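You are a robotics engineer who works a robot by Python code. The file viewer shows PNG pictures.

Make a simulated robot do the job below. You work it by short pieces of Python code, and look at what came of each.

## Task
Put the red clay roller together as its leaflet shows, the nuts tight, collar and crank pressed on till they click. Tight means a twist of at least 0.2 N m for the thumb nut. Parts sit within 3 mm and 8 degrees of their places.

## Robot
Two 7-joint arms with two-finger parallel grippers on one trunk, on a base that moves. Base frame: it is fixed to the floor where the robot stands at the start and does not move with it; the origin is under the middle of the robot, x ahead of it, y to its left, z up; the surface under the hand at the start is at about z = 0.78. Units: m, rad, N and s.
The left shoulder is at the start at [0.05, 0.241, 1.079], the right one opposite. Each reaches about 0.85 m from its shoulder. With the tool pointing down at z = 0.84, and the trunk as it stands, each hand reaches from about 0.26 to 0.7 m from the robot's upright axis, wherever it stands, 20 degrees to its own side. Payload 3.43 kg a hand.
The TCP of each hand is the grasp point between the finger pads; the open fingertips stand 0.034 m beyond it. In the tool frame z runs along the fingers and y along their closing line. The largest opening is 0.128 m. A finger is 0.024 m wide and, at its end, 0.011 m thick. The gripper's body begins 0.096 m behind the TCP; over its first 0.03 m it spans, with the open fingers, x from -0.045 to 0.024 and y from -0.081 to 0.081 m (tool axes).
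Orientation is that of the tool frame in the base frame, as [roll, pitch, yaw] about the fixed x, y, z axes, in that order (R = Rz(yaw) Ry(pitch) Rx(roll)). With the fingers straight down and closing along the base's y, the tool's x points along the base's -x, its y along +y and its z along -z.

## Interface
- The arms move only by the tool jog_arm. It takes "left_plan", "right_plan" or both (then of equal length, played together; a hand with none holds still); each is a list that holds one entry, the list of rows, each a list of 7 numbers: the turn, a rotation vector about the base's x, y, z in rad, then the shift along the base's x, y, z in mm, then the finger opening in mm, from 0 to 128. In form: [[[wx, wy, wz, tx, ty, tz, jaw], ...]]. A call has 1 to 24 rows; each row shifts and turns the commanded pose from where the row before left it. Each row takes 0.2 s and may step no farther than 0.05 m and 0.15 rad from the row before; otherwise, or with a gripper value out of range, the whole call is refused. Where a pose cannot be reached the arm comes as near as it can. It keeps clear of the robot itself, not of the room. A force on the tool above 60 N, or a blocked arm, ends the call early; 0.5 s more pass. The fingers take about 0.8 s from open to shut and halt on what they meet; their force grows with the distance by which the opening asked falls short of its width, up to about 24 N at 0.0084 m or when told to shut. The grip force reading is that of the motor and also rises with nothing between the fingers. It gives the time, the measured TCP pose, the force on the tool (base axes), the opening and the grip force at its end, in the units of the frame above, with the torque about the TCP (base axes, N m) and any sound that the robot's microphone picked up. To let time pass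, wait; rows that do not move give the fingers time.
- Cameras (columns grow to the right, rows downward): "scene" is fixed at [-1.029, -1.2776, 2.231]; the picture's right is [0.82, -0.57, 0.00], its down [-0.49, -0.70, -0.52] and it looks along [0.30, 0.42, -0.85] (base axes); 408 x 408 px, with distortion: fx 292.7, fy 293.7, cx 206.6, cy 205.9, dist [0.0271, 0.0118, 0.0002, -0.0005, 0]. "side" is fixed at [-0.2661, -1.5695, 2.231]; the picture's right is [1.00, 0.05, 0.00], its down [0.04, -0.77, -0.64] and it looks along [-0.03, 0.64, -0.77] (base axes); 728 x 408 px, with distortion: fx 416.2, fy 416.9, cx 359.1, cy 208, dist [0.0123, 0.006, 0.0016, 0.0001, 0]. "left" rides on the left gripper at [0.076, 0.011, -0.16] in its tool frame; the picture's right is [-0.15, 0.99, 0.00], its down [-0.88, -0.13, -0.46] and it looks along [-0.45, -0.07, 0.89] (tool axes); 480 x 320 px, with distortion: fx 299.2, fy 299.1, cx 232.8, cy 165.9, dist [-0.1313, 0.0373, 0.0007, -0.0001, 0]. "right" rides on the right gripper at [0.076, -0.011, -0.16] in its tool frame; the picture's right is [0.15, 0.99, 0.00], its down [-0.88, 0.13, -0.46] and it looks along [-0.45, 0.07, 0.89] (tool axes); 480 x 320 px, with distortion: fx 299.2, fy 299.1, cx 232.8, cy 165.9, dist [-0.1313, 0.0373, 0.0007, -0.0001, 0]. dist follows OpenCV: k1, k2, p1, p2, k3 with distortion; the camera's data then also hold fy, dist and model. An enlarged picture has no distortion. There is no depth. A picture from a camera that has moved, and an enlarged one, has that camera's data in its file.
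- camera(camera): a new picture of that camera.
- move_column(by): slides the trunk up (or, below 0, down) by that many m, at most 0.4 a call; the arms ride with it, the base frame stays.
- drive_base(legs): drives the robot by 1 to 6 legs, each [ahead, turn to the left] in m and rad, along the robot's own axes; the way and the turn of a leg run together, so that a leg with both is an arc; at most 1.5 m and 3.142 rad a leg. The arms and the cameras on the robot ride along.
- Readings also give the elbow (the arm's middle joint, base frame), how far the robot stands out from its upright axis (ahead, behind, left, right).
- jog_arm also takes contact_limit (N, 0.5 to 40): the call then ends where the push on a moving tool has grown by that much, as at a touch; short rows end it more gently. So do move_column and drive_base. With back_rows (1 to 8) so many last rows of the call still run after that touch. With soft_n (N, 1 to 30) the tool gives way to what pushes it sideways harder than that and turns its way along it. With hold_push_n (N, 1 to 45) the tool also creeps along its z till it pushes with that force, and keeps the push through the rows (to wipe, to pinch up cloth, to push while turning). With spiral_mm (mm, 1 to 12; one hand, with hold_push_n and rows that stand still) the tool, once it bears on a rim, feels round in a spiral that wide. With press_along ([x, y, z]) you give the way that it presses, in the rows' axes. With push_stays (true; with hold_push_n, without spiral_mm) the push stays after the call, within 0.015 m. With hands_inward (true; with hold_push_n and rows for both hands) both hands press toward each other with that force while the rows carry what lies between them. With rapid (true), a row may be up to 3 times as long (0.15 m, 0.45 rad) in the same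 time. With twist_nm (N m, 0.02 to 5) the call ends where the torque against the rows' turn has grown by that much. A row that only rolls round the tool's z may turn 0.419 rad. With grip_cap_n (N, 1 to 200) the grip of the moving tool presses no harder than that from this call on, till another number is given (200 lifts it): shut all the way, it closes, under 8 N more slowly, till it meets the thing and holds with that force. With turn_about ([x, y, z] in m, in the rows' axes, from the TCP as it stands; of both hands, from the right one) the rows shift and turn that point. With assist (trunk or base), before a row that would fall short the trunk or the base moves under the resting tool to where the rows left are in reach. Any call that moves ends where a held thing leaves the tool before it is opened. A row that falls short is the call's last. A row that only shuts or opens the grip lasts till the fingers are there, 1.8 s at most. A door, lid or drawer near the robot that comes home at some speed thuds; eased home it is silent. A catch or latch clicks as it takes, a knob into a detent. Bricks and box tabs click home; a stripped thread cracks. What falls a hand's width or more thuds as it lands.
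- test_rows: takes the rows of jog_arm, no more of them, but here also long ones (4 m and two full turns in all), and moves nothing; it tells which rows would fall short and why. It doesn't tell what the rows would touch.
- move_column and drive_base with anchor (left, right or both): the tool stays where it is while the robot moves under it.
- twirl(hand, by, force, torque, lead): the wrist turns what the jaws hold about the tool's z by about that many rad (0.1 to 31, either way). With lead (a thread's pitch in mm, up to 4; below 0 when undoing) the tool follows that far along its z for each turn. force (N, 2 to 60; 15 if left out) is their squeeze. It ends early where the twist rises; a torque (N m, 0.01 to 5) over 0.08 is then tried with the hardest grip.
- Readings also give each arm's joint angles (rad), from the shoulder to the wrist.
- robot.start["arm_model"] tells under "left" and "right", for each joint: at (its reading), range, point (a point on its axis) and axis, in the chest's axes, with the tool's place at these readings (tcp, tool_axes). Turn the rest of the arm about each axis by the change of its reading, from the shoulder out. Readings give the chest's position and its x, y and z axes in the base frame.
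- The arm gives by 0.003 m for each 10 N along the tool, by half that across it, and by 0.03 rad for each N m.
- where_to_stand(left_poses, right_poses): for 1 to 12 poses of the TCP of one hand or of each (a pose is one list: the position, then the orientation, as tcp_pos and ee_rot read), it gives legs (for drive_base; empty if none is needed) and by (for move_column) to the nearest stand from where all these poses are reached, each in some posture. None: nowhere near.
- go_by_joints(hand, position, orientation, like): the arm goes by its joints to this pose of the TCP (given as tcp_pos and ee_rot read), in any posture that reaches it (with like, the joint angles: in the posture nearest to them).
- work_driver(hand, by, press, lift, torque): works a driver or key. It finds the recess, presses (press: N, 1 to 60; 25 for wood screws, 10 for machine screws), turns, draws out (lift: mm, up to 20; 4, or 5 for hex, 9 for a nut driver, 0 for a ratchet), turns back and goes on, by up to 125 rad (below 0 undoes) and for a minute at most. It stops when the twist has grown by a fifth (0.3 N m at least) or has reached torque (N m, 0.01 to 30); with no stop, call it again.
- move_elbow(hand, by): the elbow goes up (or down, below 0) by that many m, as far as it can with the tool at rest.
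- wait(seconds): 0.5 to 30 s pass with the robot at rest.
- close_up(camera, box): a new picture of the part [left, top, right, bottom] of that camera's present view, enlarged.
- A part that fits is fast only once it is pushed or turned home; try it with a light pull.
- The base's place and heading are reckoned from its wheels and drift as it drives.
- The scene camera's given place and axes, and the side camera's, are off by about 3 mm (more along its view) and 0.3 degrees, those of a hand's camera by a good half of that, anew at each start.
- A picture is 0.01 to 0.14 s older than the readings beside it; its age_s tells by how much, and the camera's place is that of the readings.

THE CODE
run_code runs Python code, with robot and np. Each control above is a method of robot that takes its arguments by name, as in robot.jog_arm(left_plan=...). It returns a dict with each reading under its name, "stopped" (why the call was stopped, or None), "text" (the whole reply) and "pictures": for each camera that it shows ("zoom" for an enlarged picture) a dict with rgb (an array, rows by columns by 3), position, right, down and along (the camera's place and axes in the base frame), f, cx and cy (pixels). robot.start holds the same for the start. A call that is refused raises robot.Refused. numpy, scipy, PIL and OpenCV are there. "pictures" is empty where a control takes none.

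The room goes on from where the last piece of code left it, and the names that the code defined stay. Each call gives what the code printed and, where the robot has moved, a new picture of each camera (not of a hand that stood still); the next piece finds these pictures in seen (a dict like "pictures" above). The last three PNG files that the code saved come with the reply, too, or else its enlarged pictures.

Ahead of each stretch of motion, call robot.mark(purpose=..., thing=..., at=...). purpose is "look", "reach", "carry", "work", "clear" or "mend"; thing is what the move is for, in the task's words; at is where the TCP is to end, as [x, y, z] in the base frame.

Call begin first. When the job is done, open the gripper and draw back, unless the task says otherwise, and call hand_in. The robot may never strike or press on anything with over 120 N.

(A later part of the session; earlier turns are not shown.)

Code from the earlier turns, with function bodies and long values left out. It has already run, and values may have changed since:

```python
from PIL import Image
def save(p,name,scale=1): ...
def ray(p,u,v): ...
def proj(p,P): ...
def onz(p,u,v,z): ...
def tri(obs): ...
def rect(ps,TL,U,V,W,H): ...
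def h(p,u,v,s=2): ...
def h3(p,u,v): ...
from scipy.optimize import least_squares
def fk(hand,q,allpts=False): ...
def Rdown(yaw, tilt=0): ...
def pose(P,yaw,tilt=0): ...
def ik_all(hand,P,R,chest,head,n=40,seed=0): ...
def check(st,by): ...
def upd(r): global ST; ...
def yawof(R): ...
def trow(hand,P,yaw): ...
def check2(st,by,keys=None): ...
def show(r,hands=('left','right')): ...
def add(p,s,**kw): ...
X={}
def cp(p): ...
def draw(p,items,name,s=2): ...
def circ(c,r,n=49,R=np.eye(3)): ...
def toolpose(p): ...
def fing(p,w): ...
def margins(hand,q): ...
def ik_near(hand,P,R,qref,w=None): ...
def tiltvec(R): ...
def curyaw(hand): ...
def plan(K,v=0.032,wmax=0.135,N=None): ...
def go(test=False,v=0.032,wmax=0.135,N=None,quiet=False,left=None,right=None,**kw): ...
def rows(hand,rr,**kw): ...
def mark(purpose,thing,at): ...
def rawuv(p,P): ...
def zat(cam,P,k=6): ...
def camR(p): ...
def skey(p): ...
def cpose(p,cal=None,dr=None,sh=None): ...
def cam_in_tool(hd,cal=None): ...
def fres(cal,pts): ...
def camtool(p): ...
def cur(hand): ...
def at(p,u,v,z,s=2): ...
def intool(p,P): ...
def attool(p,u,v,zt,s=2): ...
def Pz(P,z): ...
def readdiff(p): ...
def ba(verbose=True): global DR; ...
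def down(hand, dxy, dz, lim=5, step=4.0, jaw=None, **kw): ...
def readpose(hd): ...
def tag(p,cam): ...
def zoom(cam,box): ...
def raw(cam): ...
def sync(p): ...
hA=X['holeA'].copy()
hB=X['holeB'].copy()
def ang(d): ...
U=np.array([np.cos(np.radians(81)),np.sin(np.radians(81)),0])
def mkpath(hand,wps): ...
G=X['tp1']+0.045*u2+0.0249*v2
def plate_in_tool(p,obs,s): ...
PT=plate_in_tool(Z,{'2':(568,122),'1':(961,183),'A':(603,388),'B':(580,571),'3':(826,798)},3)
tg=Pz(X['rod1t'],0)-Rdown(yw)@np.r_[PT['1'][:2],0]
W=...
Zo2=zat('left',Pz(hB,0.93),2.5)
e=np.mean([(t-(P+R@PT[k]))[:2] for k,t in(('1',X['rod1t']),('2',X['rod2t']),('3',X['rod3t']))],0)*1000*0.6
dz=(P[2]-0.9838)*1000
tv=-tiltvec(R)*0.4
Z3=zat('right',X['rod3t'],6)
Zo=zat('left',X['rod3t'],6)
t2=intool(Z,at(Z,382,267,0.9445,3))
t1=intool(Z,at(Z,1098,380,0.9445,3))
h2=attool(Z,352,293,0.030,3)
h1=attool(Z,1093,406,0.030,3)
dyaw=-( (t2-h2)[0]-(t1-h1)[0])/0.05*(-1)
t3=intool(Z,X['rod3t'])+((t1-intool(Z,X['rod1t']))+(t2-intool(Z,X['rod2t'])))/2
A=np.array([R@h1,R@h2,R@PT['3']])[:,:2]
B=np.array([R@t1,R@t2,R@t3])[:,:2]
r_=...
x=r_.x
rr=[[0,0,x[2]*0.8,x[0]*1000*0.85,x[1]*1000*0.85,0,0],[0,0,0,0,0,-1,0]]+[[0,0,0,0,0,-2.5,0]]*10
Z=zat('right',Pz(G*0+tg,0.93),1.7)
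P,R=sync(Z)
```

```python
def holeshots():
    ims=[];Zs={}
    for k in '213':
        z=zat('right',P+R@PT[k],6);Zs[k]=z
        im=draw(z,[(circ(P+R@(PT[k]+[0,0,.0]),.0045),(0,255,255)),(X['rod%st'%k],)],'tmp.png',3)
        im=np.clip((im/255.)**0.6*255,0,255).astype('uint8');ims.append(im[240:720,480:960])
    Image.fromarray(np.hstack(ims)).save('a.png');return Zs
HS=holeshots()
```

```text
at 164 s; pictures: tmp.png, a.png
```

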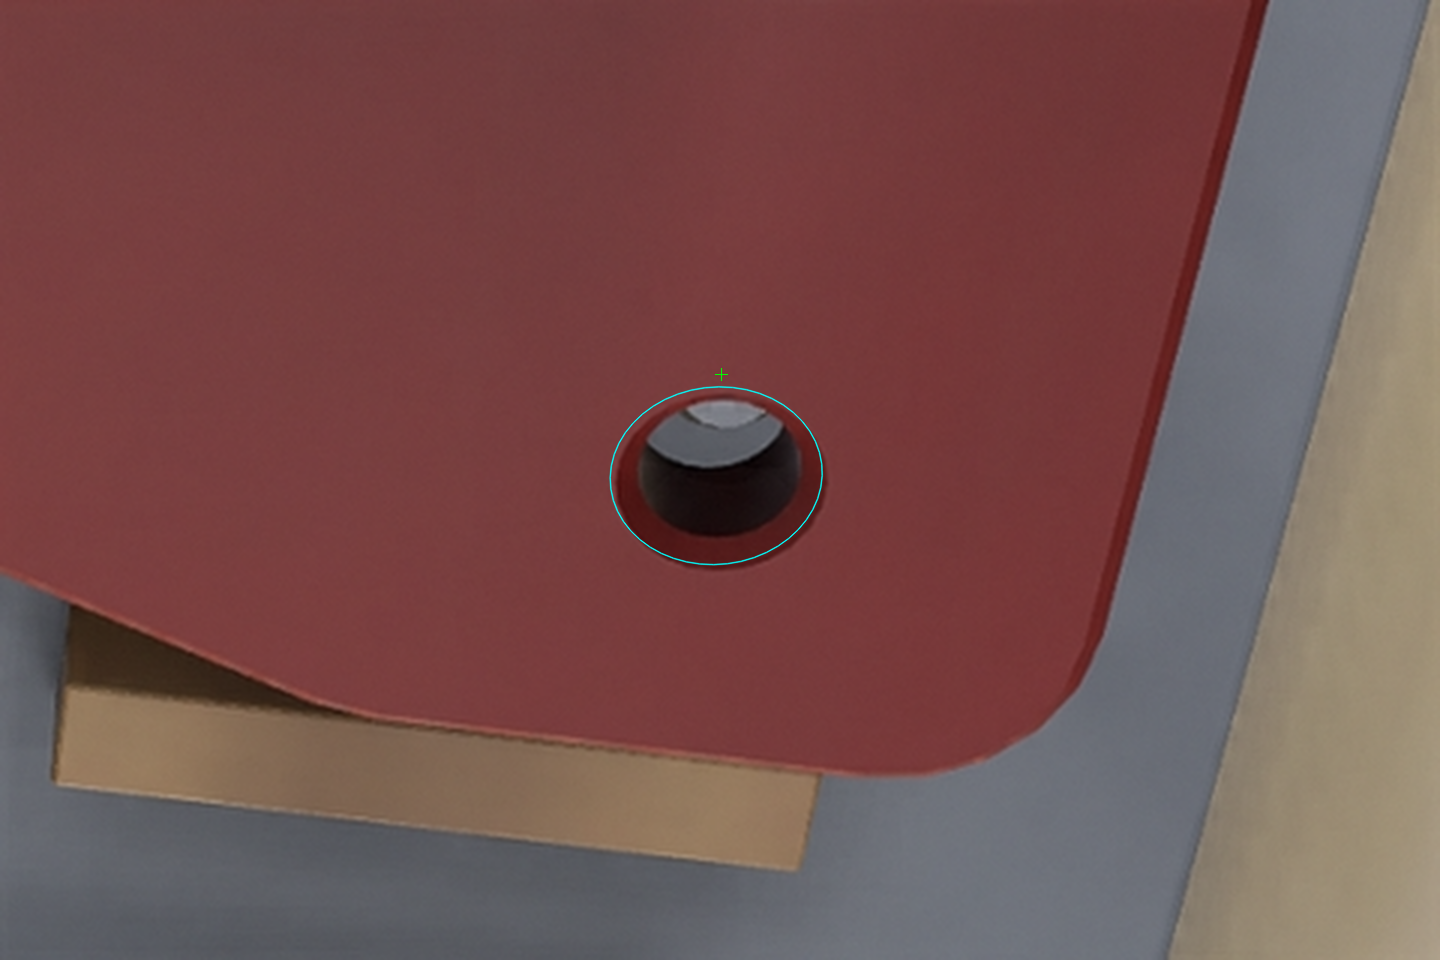

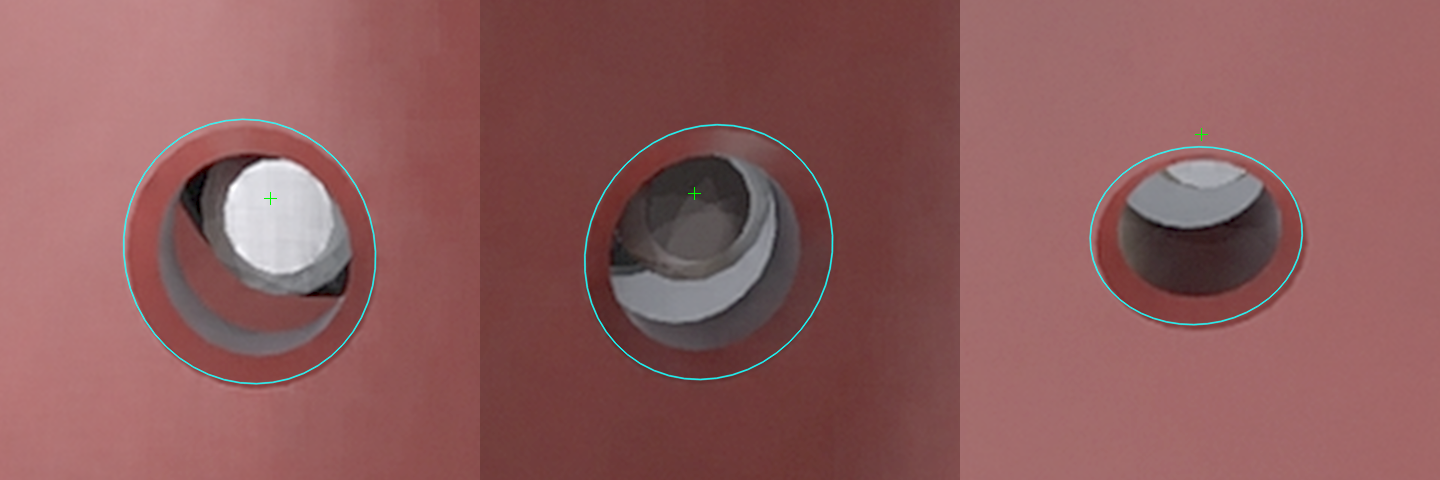

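```python
zt=P[2]-0.9445;print(zt)
o2=attool(HS['2'],279+480,216+240,zt,3)-attool(HS['2'],252+480,255+240,0.030,3)
o1=attool(HS['1'],216+480,207+240,zt,3)-attool(HS['1'],228+480,253+240,0.030,3)
o3=attool(HS['3'],246+480,143+240,zt,3)-attool(HS['3'],240+480,240+240,0.030,3)
print(o1*1000,o2*1000,o3*1000)
d=R@np.r_[((o1+o2+o3)/3)[:2],0]*1000;print(d)
rr=[[0,0,0,d[0],d[1],0,0],[0,0,0,0,0,-1,0]]+[[0,0,0,0,0,-2.5,0]]*9
rows('right',rr,contact_limit=6)
Z=zat('right',Pz(G*0+tg,0.93),1.7);P,R=sync(Z);print(P,R[:,2]);draw(Z,[(P+R@PT[k],(0,255,255)) for k in PT]+[(X[k],) for k in('rod1t','rod2t','rod3t')]+[(X['gear1'],),(X['nut2'],)],'a.png',3)
```

```text
0.035478618038186194
[0.7402 0.2313 5.4786] [0.6772 0.4416 5.4786] [1.4223 0.3945 5.4786]
[-0.4996 -0.8792  0.003 ]
t 166.8 stopped stopped in row 11 (right hand): the force on the tool changed by as much as was asked; the commanded pose now lies on the row's line, as far along as the tool got
right [ 0.469  -0.3096  0.9611] yaw 80.94 z [ 0.0022 -0.0024 -1.    ] F [0.7, -0.5, -1.3] T [0.0, 0.0, 0.02] w 0.0859 g 23.9 q [1.548, 0.639, -1.592, 2.211, 1.536, -1.559, -0.014]
  > right joints allow a turn about the tool's z of: [2.967, -2.967]
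  > stopped in row 11 (right hand): the force on the tool changed by as much as was asked; the commanded pose now lies on the row's line, as far along as the tool got
[ 0.4688 -0.3087  0.9605] [-0.0001 -0.003  -1.    ]
at 167 s; pictures: scene, right, side, a.png
```

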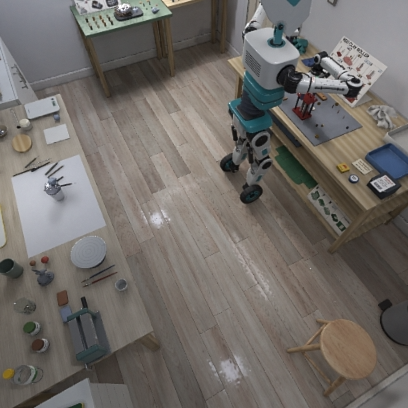

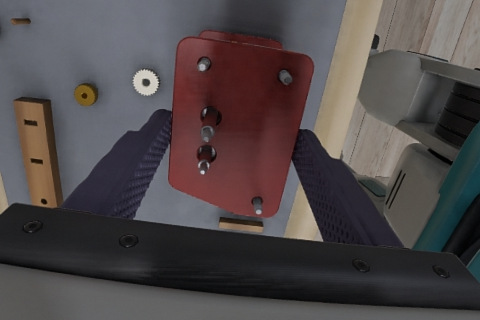

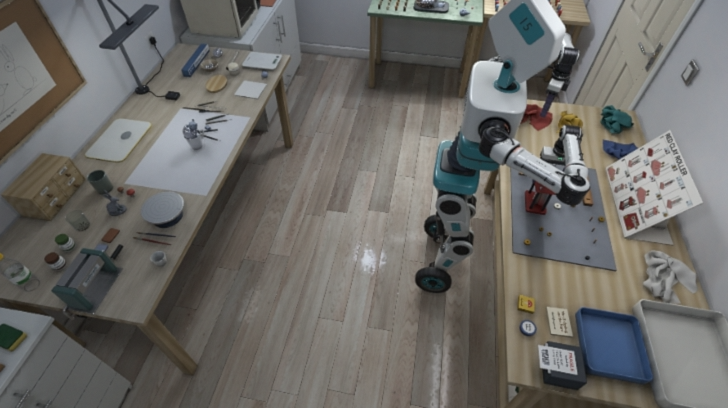

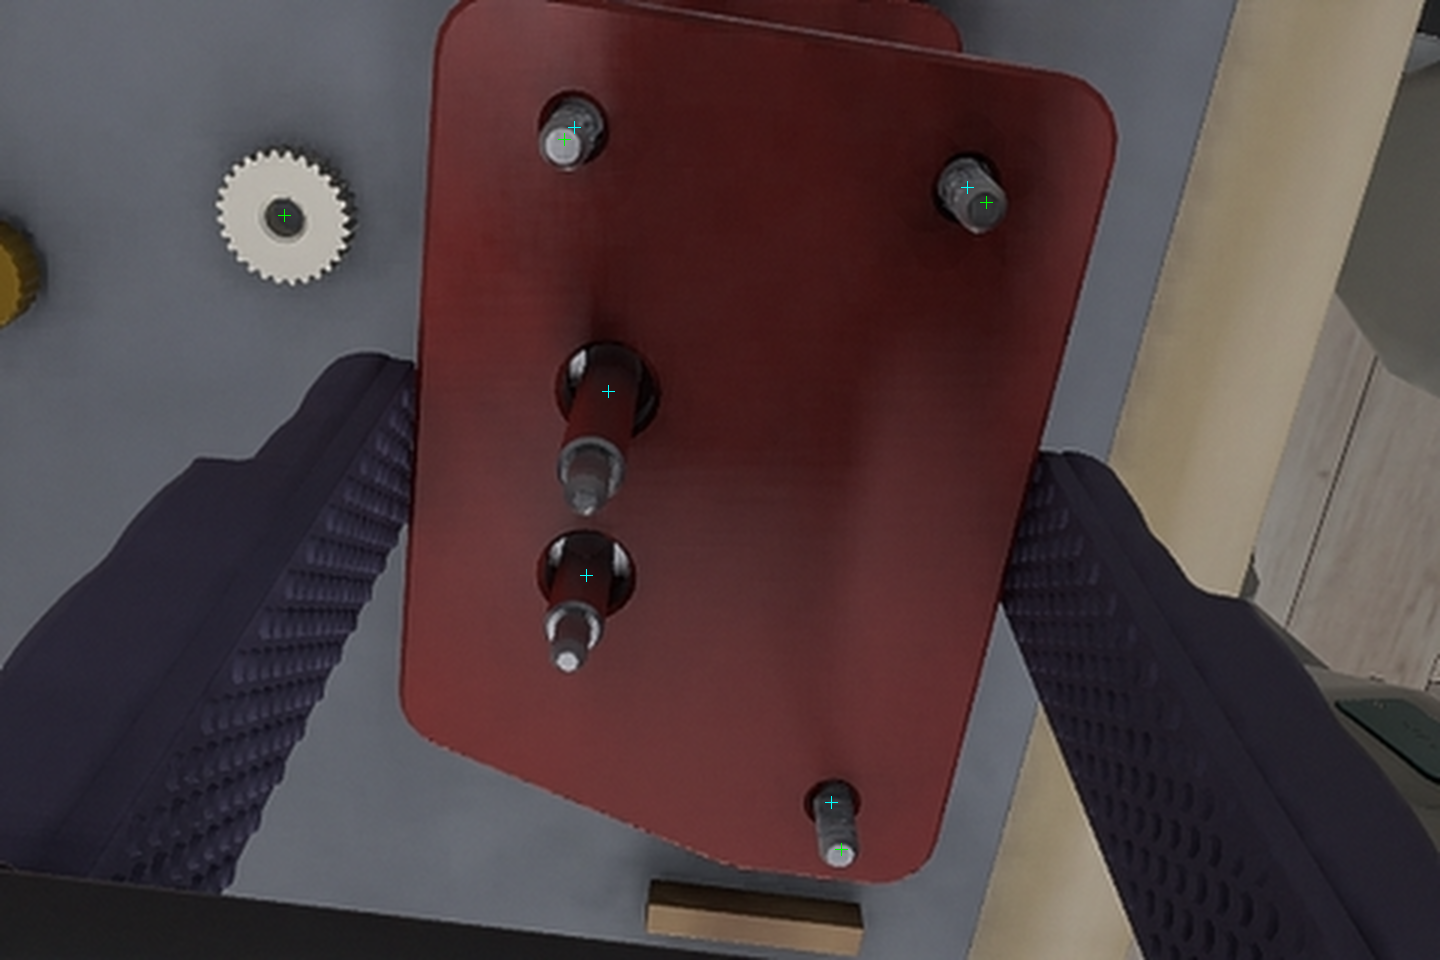

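```python
Zo=zat('left',Pz(X['rod3t'],0.925),6);save(Zo,'b.png',2)
mark('work','top plate',Pz(tg,0.959))
rows('right',[[0,0,0,0,0,-1.5,0],[0,0,0,0,0,-1.5,0],[0,0,0,0,0,0,0],[0,0,0,0,0,0,0]])
Z2=zat('right',Pz(G*0+tg,0.93),1.7);P,R=sync(Z2);print(P,R[:,2]);draw(Z2,[(P+R@PT[k],(0,255,255)) for k in PT]+[(X[k],) for k in('rod1t','rod2t','rod3t')]+[(X['gear1'],),(X['nut2'],)],'a.png',3)
Zo=zat('left',Pz(X['rod3t'],0.925),6);save(Zo,'c.png',2)
```

```text
t 167.6 stopped None
right [ 0.4687 -0.3095  0.9609] yaw 80.82 z [ 0.0041 -0.0037 -1.    ] F [0.5, 0.1, 5.3] T [-0.01, -0.01, -0.01] w 0.0859 g 24.0 q [1.546, 0.641, -1.592, 2.215, 1.531, -1.557, -0.01]
  > right joints allow a turn about the tool's z of: [2.967, -2.967]
[ 0.4685 -0.3091  0.9607] [ 0.0027 -0.0037 -1.    ]
at 168 s; pictures: scene, side, b.png, a.png, c.png
```

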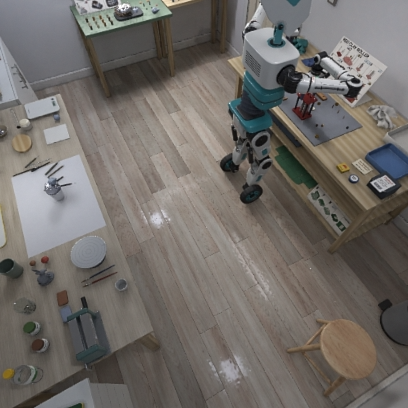

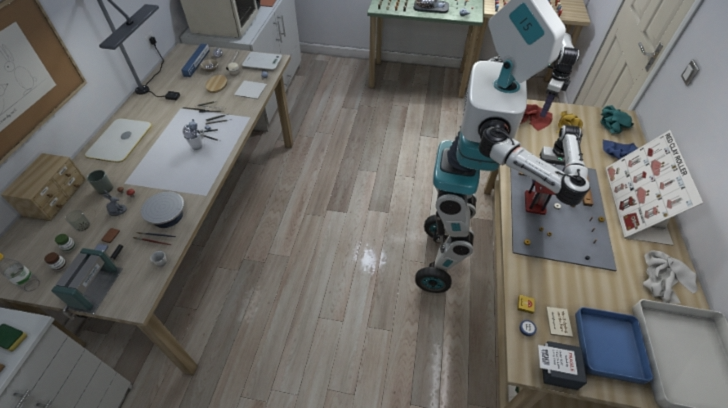

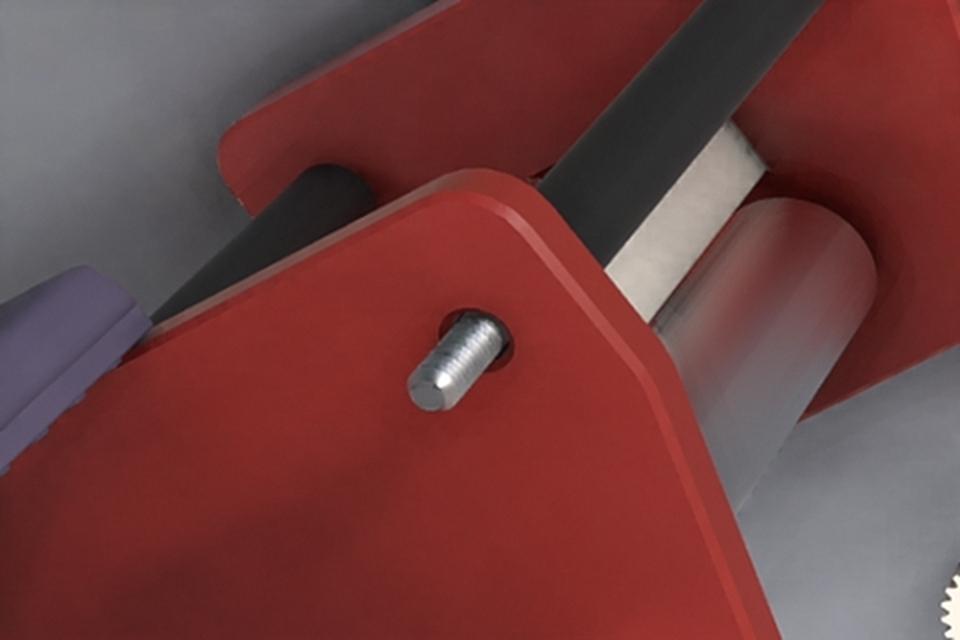

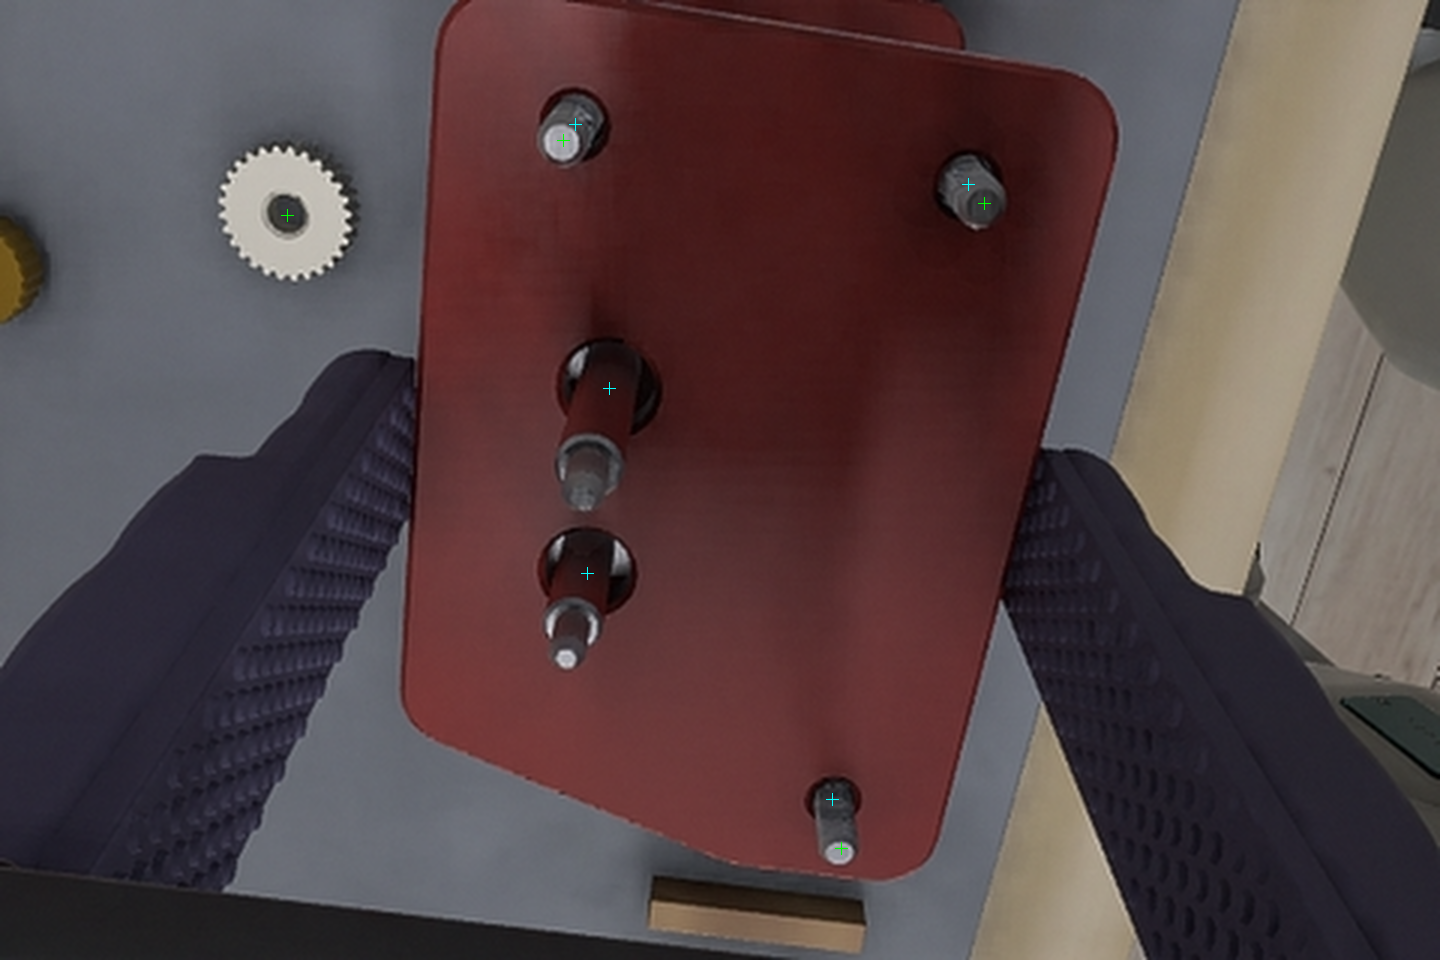

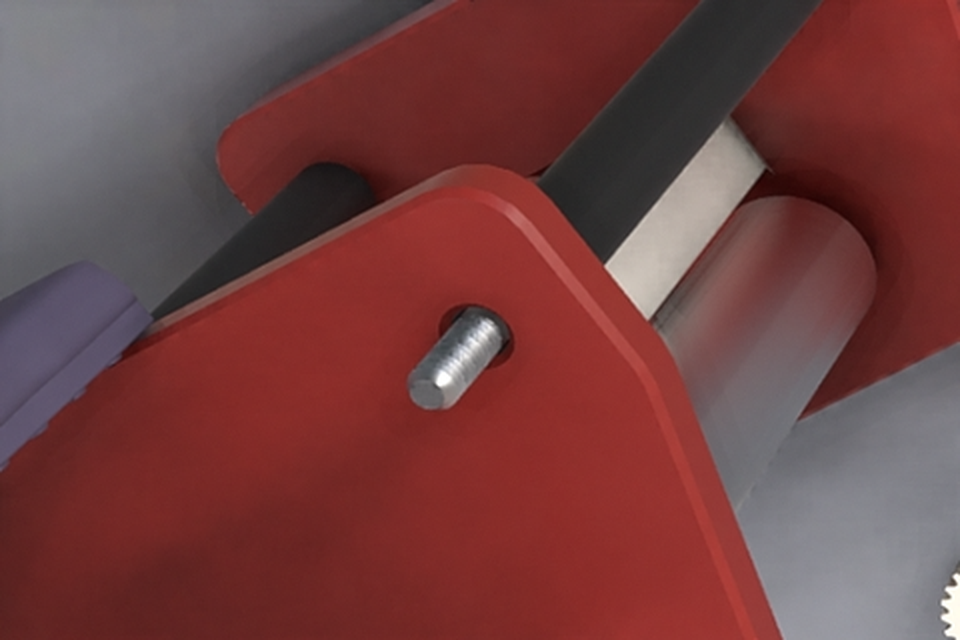

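```python
add(Z2,3,rod2t=(561,143),rod1t=(984,206),rod3t=(839,852),gear1=(287,217),shB=(566,658),shA=(583,495))
add(Zo,2,rod3t=(427,393))
p0=P.copy();mark('clear','top plate',Pz(p0,1.02))
rows('right',[[0,0,0,0,0,2,100]]);sync(raw('right'));b=X['bush4']
mark('reach','third bush',Pz(b,0.832))
W=dict(right=[(Pz(p0,0.995),81,100),(Pz(p0-0.025*U,1.02),83,90),(Pz((p0+b)/2-0.025*U,1.0),90,50),(Pz(b-0.003*U,0.92),97,28),(Pz(b,0.875),98,28),(Pz(b,0.855),98,28)])
if go(test=True,**W):
    go(**W)
    Z=zat('right',b,4);P,R=sync(Z);print(P,R[:,2]);draw(Z,[(circ(b,.008),),(b,),(X['bush3'],)],'a.png')
    Zo=zat('left',Pz(hB,0.93),4);draw(Zo,[(X[k],) for k in('rod1t','rod2t','rod3t')]+[(Pz(hA,0.9723),),(Pz(hB,0.9578),),(circ(Pz(hA,0.9305),.0074),),(circ(Pz(hB,0.9305),.0074),)],'b.png',3)
```

```text
t 168.3 stopped None
right [ 0.4674 -0.3091  0.9589] yaw 80.94 z [ 0.0021 -0.0034 -1.    ] F [-0.3, 0.2, -0.3] T [0.03, -0.01, 0.0] w 0.0998 g 0.0 q [1.545, 0.639, -1.593, 2.217, 1.531, -1.555, -0.01]
  > right joints allow a turn about the tool's z of: [2.967, -2.967]
13 rows: every row is in reach
t 171.4 stopped None
right [ 0.4909 -0.4841  0.8545] yaw 98.24 z [-0.0016 -0.0002 -1.    ] F [0.5, 0.7, -1.1] T [-0.01, 0.0, -0.01] w 0.0277 g 0.0 q [1.309, 1.093, -1.672, 2.03, 1.309, -1.332, -0.913]
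  > right joints allow a turn about the tool's z of: [3.84, -2.094]
[ 0.4909 -0.4833  0.8543] [-0.0027 -0.0009 -1.    ]
at 171 s; pictures: scene, right, side, a.png, b.png
```

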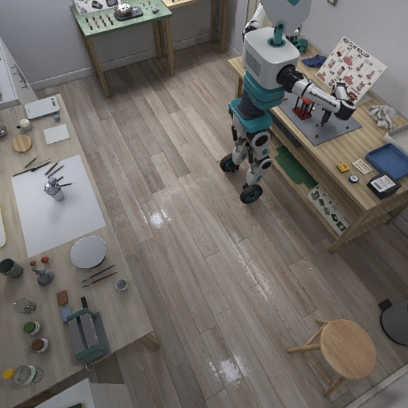

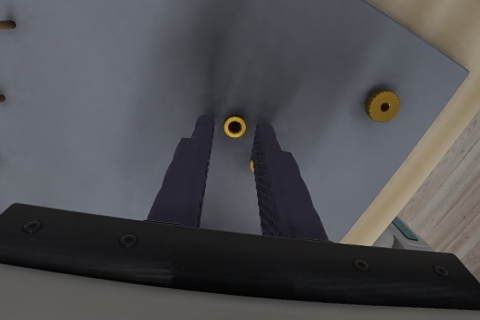

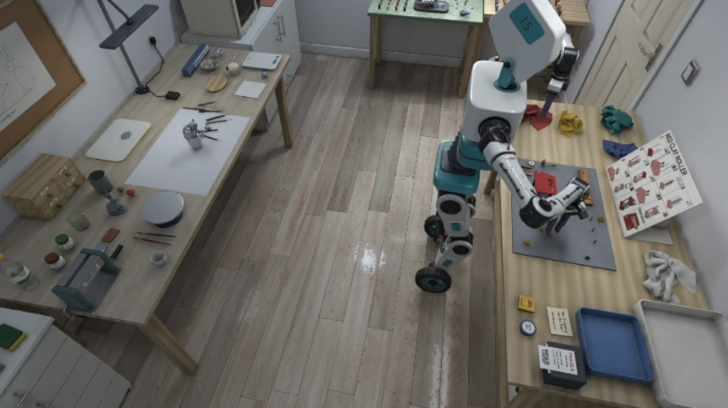

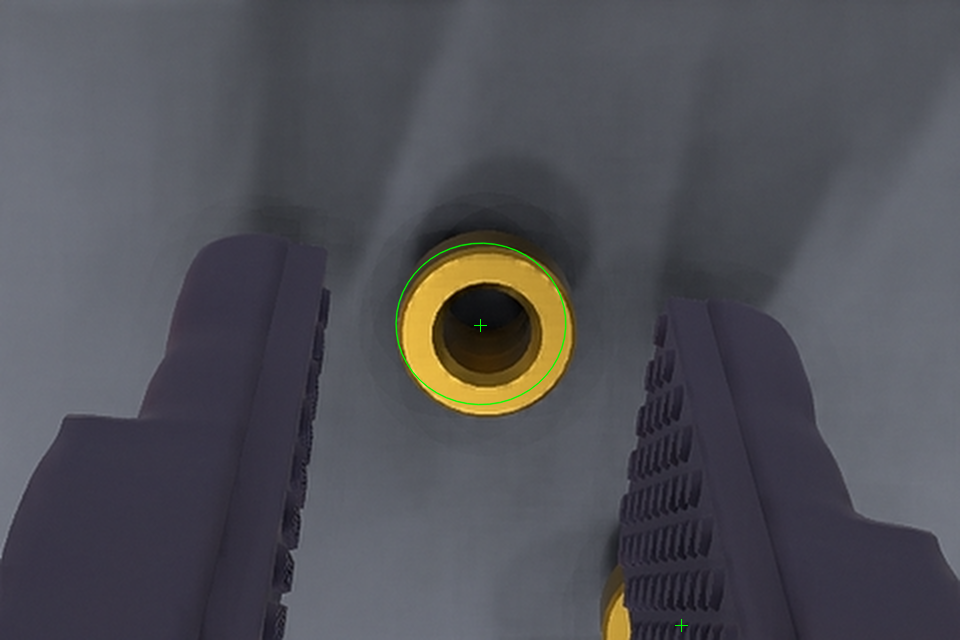

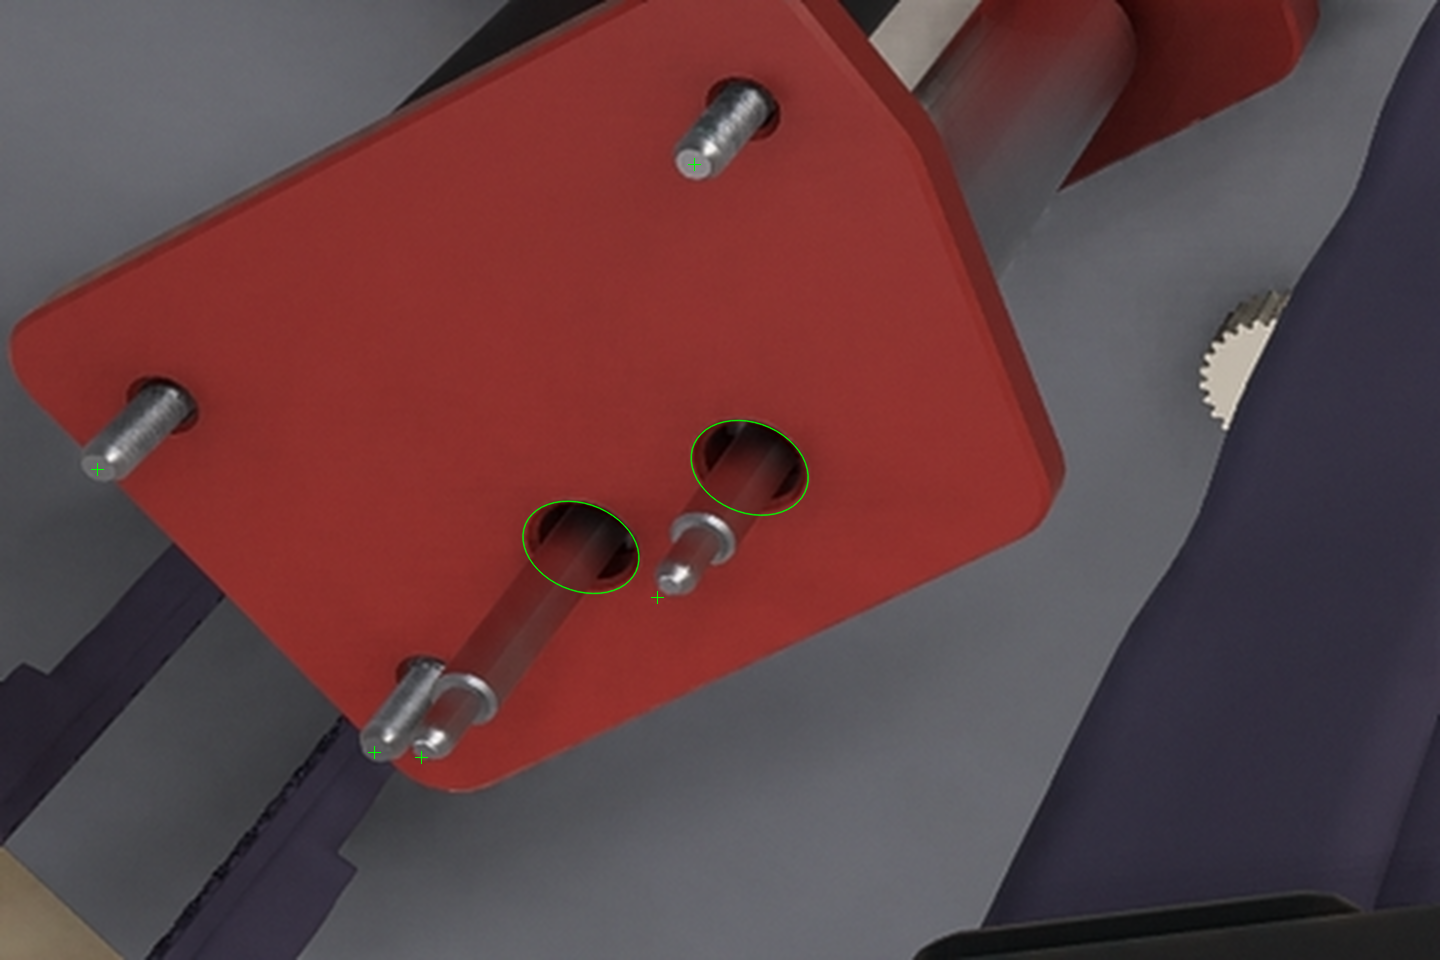

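```python
add(Zo,3,shB=(673,580),shA=(427,751),rod3t=(693,164),rod1t=(98,467),rod2t=(377,749));add(Z,2,bush4=(487,334))
D=ba(['shA','shB','rod1t','rod2t','rod3t','bush4']);P,R=sync(Z);b=at(Z,487,334,X['bush4'][2]);print(P,b)
d=Pz(b,0)-Pz(P,0)
dz=(P[2]-(b[2]+0.0295))*1000
rows('right',[[0,0,0,d[0]*400,d[1]*400,-dz*0.3,27],[0,0,0,d[0]*400,d[1]*400,-dz*0.35,27],[0,0,0,0,0,-dz*0.25,27],[0,0,0,0,0,-dz*0.1,27]])
rows('right',[[0,0,0,0,0,0,0]])
Z=zat('right',b,6);P,R=sync(Z);print(P,R[:,2]);draw(Z,[(circ(b,.008),),(b,),(P+R[:,2]*(P[2]-b[2]),(255,0,0))],'a.png')
```

```text
rod2t [ 0.4862 -0.3588  0.9444] sd [0.1 0.2 0.7] worst ('si0', [0.5, -0.49])
rod3t [ 0.4514 -0.2582  0.944 ] sd [0.2 0.2 0.7] worst ('si0', [-0.7, -0.92])
bush4 [ 0.4906 -0.4839  0.8021] sd [0.2 0.2 0.8] worst ('ri0', [0.08, 0.44])
rod1t [ 0.4368 -0.351   0.9442] sd [0.2 0.2 0.7] worst ('sc0', [0.89, -0.8])
shB [ 0.4883 -0.2968  0.955 ] sd [0.3 0.3 0.8] worst ('ri167', [0.18, -0.03])
shA [ 0.4835 -0.3254  0.9707] sd [0.2 0.3 0.8] worst ('le171', [-0.13, -0.14])
left [ 0.3611 -0.9609  0.2051 -1.8098  0.6393  1.0356] sd [0.2 0.3 0.7 0.8 0.7 0.7]
right [-0.4724  0.8024  1.561   0.0805 -0.7182  0.0778] sd [0.2 0.3 0.7 0.8 0.8 0.6]
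rms 0.5626319402754999 cost 128.90589607982758
[ 0.4916 -0.4838  0.8541] [ 0.4905 -0.4839  0.8021]
t 172.4 stopped None
right [ 0.4903 -0.4863  0.833 ] yaw 98.24 z [-0.0016 -0.0002 -1.    ] F [-0.1, 0.1, 0.6] T [0.01, -0.02, 0.0] w 0.0277 g 0.0 q [1.264, 1.084, -1.689, 2.005, 1.265, -1.286, -0.913]
  > right joints allow a turn about the tool's z of: [4.014, -2.094]
t 173.2 stopped None
right [ 0.4905 -0.4862  0.833 ] yaw 98.24 z [ 0.0004  0.0001 -1.    ] F [0.4, -0.4, 0.5] T [-0.02, 0.0, -0.01] w 0.0156 g 24.0 q [1.264, 1.084, -1.689, 2.005, 1.265, -1.286, -0.913]
  > right joints allow a turn about the tool's z of: [4.014, -2.094]
[ 0.4896 -0.4851  0.8319] [-0.0006 -0.0011 -1.    ]
at 173 s; pictures: scene, right, side, a.png
```

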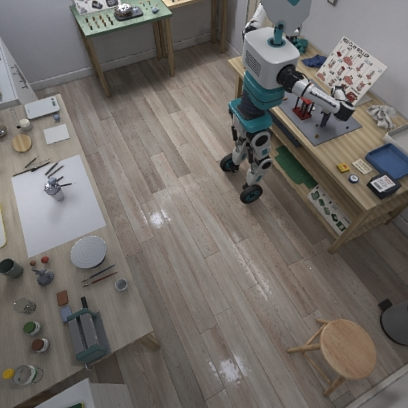

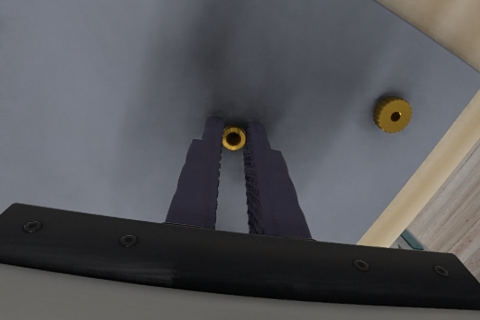

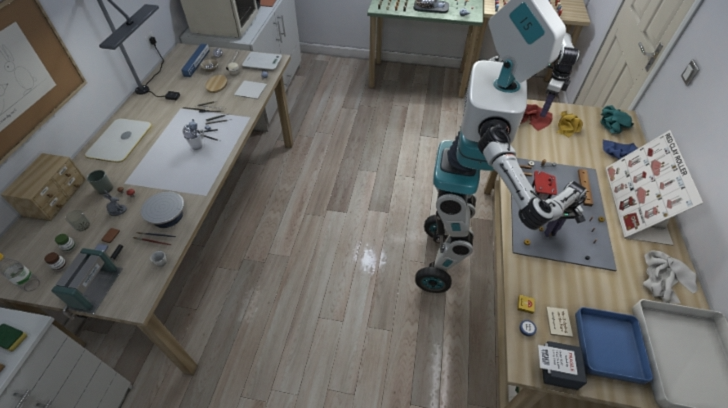

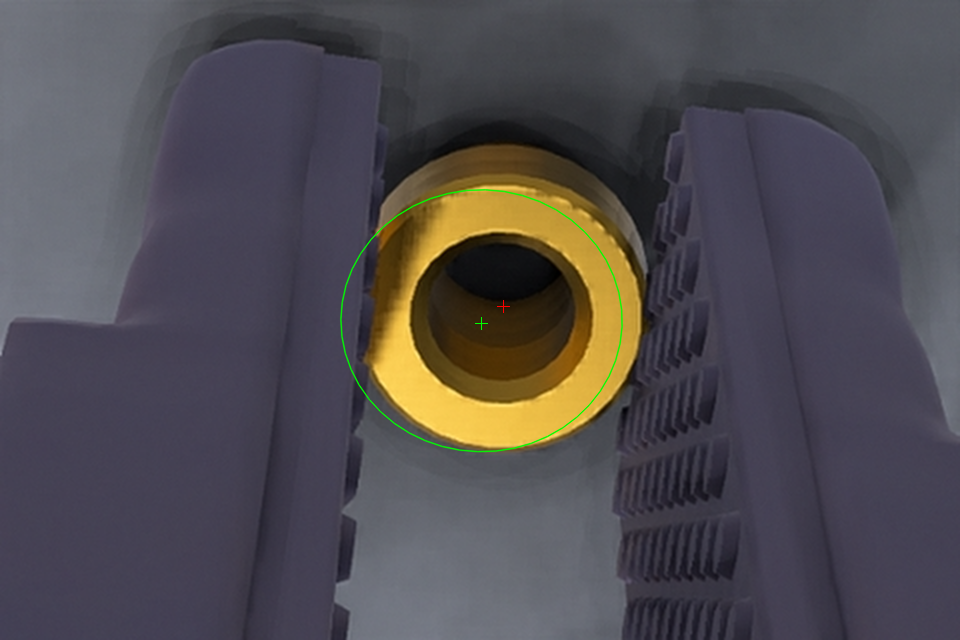

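```python
off=attool(Z,501,317,0.030);print(off);yw=81;sh=X['shB']
tgt=Pz(sh,1.0035)-Rdown(yw)@np.r_[off[:2],0];p0=P.copy()
mark('carry','third bush',Pz(tgt,0.9665))
W=dict(right=[(Pz(p0,0.87),97,0),(Pz(p0*0.85+tgt*0.15,0.97),92),(Pz(p0*0.45+tgt*0.55,1.04),85),(Pz(p0*0.04+tgt*0.96,1.036),yw),(Pz(tgt,1.018),yw),(tgt,yw)])
if go(test=True,v=0.028,**W):
    go(v=0.028,**W)
    Z=zat('right',sh,5);P,R=sync(Z);print(P,R[:,2],intool(Z,sh));draw(Z,[(sh,),(circ(Pz(hB,0.9305),.0074),),(P+R@off,(255,0,0)),(X['shA'],)],'a.png')
    Zw=zat('right',sh,1.8);draw(Zw,[(X[k],) for k in('rod1t','rod2t','rod3t','shA','gear1')],'b.png',3)
```

```text
[-0.0007 -0.      0.03  ]
15 rows: every row is in reach
t 176.7 stopped None
right [ 0.4888 -0.299   1.0068] yaw 80.99 z [ 0.0019  0.0017 -1.    ] F [0.8, 0.4, 0.7] T [0.01, 0.02, -0.01] w 0.0156 g 24.0 q [1.641, 0.585, -1.511, 2.122, 1.67, -1.621, -0.045]
  > right joints allow a turn about the tool's z of: [2.967, -2.967]
[ 0.4888 -0.2987  1.0065] [ 0.0008  0.0014 -1.    ] [-0.0018  0.0009  0.0515]
at 177 s; pictures: scene, right, side, a.png, b.png
```

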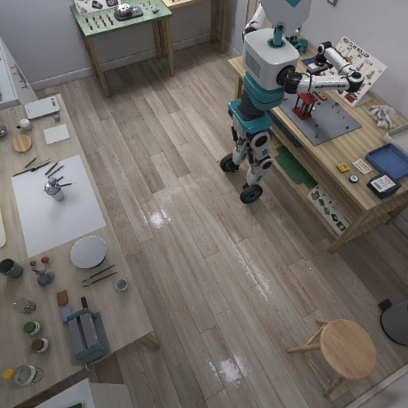

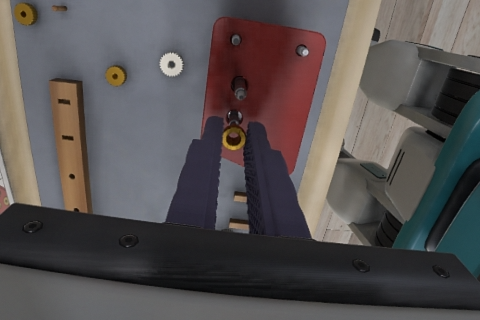

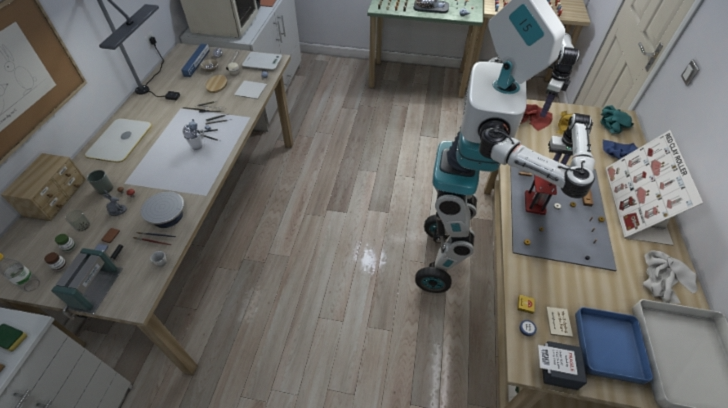

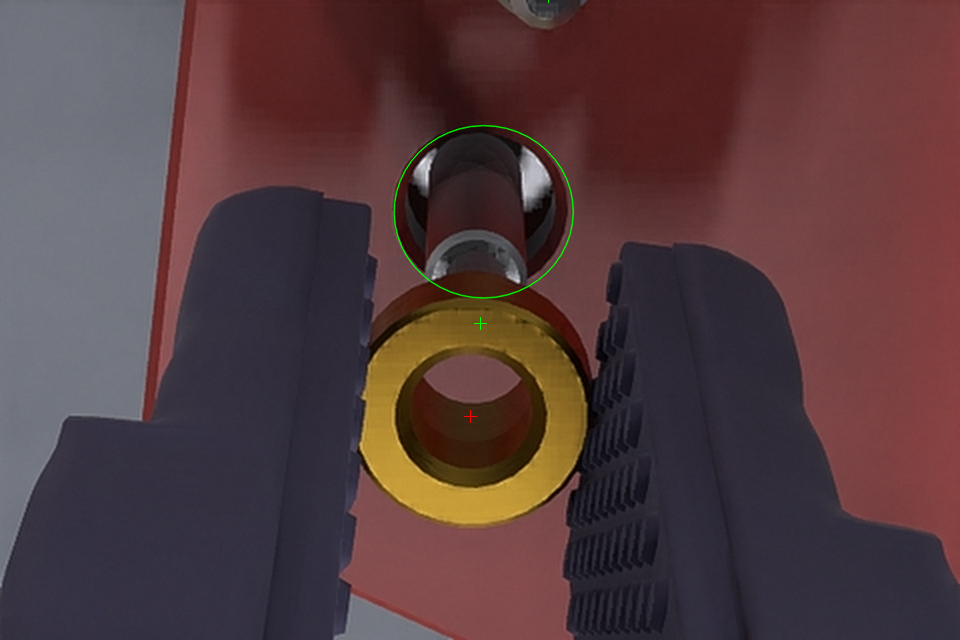

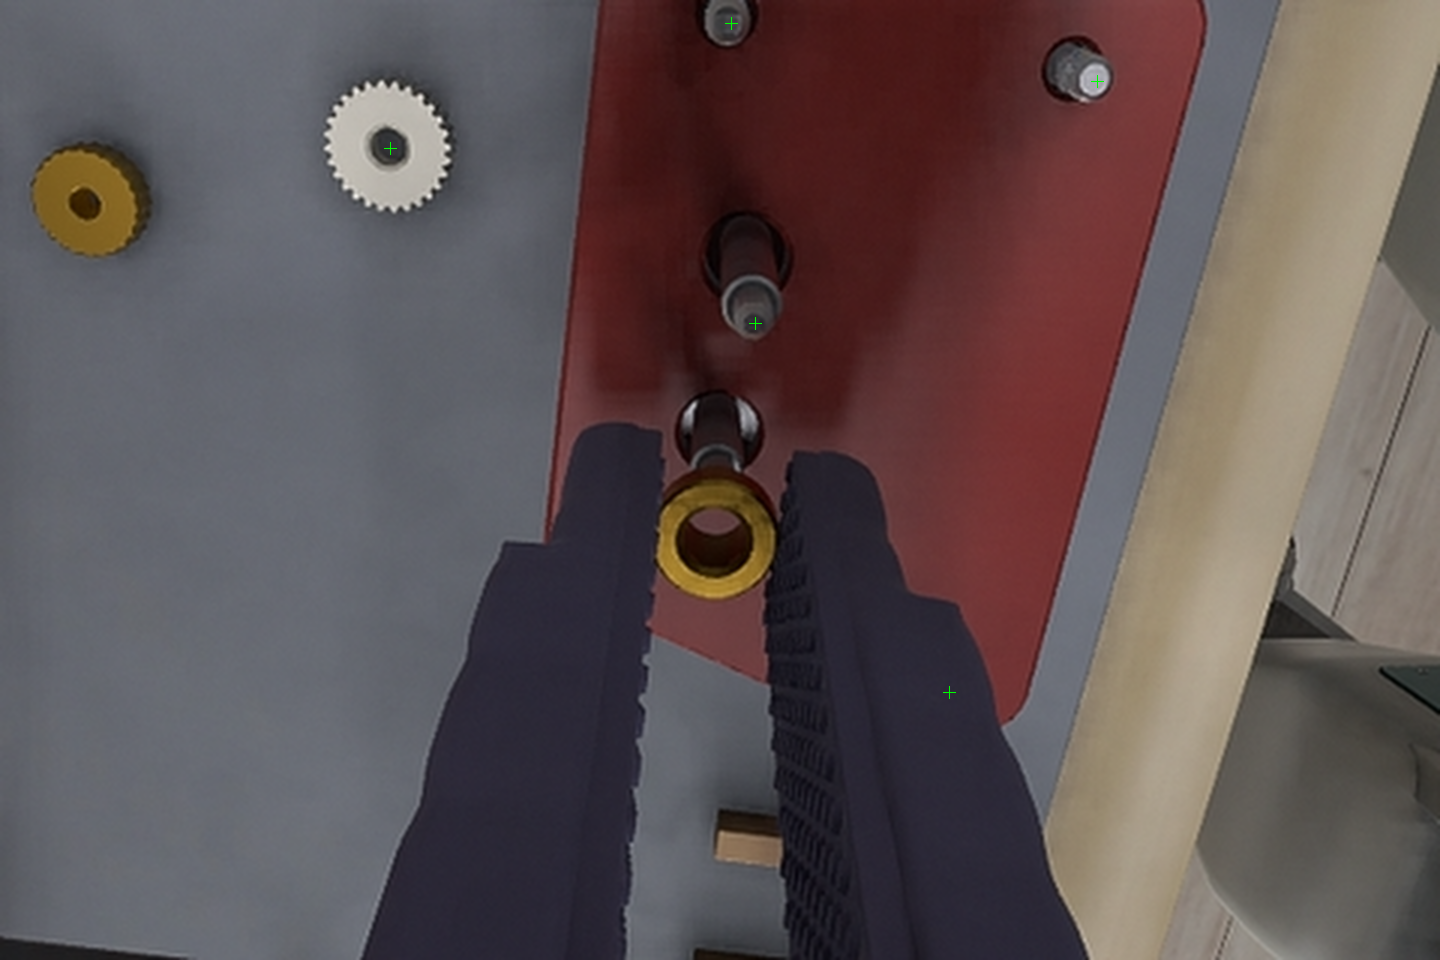

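```python
d=R@np.array([-0.0008,0.0005,0])
down('right',d,P[2]-0.9635,lim=5,step=3)
Z=zat('right',Pz(sh,0.94),6);P,R=sync(Z);print(P,R[:,2],intool(Z,sh));draw(Z,[(sh,),(circ(Pz(hB,0.9305),.0074),),(P+R@off,(255,0,0))],'a.png')
```

```text
t 178.7 stopped stopped in row 8 (right hand): the force on the tool changed by as much as was asked; the commanded pose now lies on the row's line, as far along as the tool got
right [ 0.4881 -0.2951  0.9899] yaw 80.99 z [-0.0006  0.0001 -1.    ] F [0.9, 0.2, 0.1] T [-0.03, 0.0, 0.0] w 0.0158 g 24.2 q [1.609, 0.581, -1.536, 2.128, 1.627, -1.602, -0.038]
  > right joints allow a turn about the tool's z of: [2.967, -2.967]
  > stopped in row 8 (right hand): the force on the tool changed by as much as was asked; the commanded pose now lies on the row's line, as far along as the tool got
cam pose [ 0.4882 -0.2962  0.9902]
[ 0.4882 -0.2962  0.9902] [-0.0013 -0.0004 -1.    ] [ 0.0005 -0.0002  0.0353]
at 179 s; pictures: scene, right, side, a.png
```

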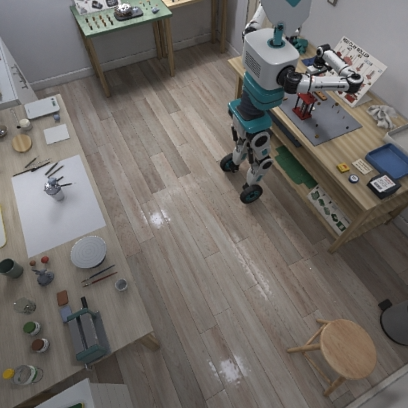

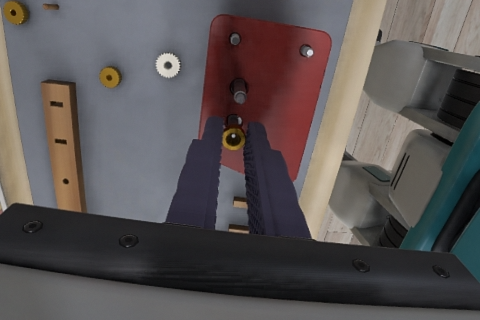

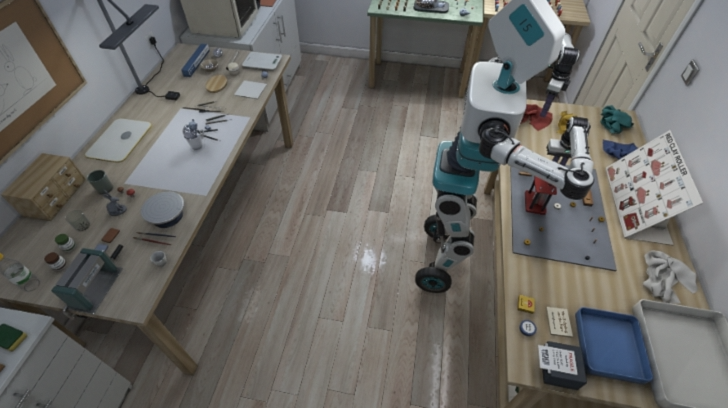

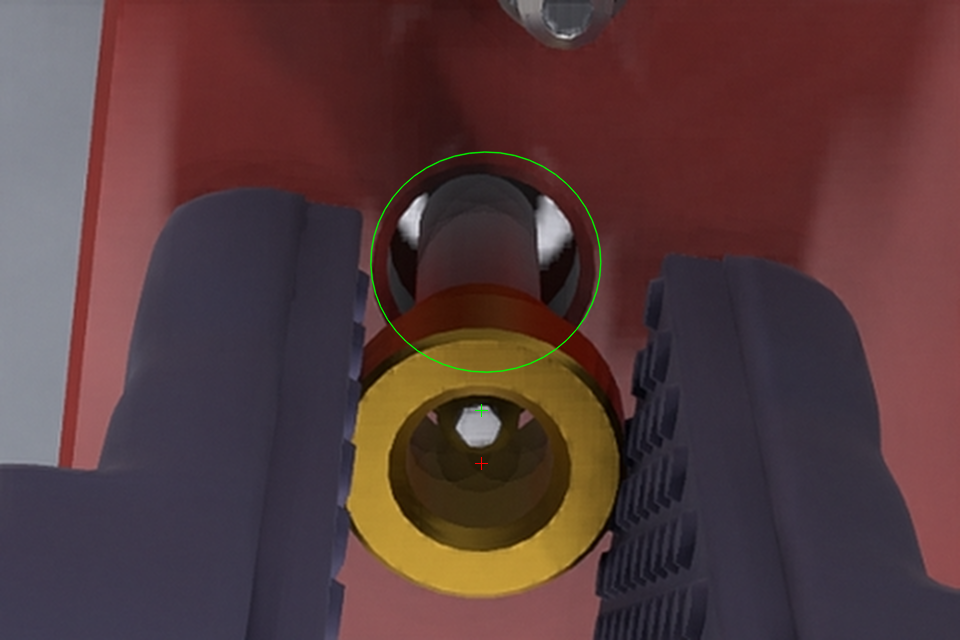

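```python
e=attool(Z,478,426,P[2]-0.955)-attool(Z,479,468,0.030);print(e)
d=R@np.r_[e[:2],0]*1000
rr=[[0,0,0,d[0],d[1],0,0],[0,0,0,0,0,-1,0]]+[[0,0,0,0,0,-2.6,0]]*10
rows('right',rr,contact_limit=6)
Z=zat('right',Pz(sh,0.94),6);P,R=sync(Z);print(P,R[:,2],intool(Z,sh));draw(Z,[(sh,),(circ(Pz(hB,0.9305),.0074),),(P+R@off,(255,0,0))],'a.png')
```

```text
[ 0.0005 -0.0001  0.0052]
t 181.3 stopped stopped in row 11 (right hand): the force on the tool changed by as much as was asked; the commanded pose now lies on the row's line, as far along as the tool got
right [ 0.4885 -0.2971  0.9727] yaw 80.99 z [ 0.0016 -0.0002 -1.    ] F [0.3, 0.4, 1.1] T [-0.01, 0.0, 0.0] w 0.0158 g 23.8 q [1.573, 0.583, -1.56, 2.126, 1.578, -1.58, -0.044]
  > right joints allow a turn about the tool's z of: [2.967, -2.967]
  > stopped in row 11 (right hand): the force on the tool changed by as much as was asked; the commanded pose now lies on the row's line, as far along as the tool got
[ 0.4893 -0.2973  0.9729] [ 0.0008  0.     -1.    ] [-0.0004  0.0011  0.0179]
at 181 s; pictures: scene, right, side, a.png
```

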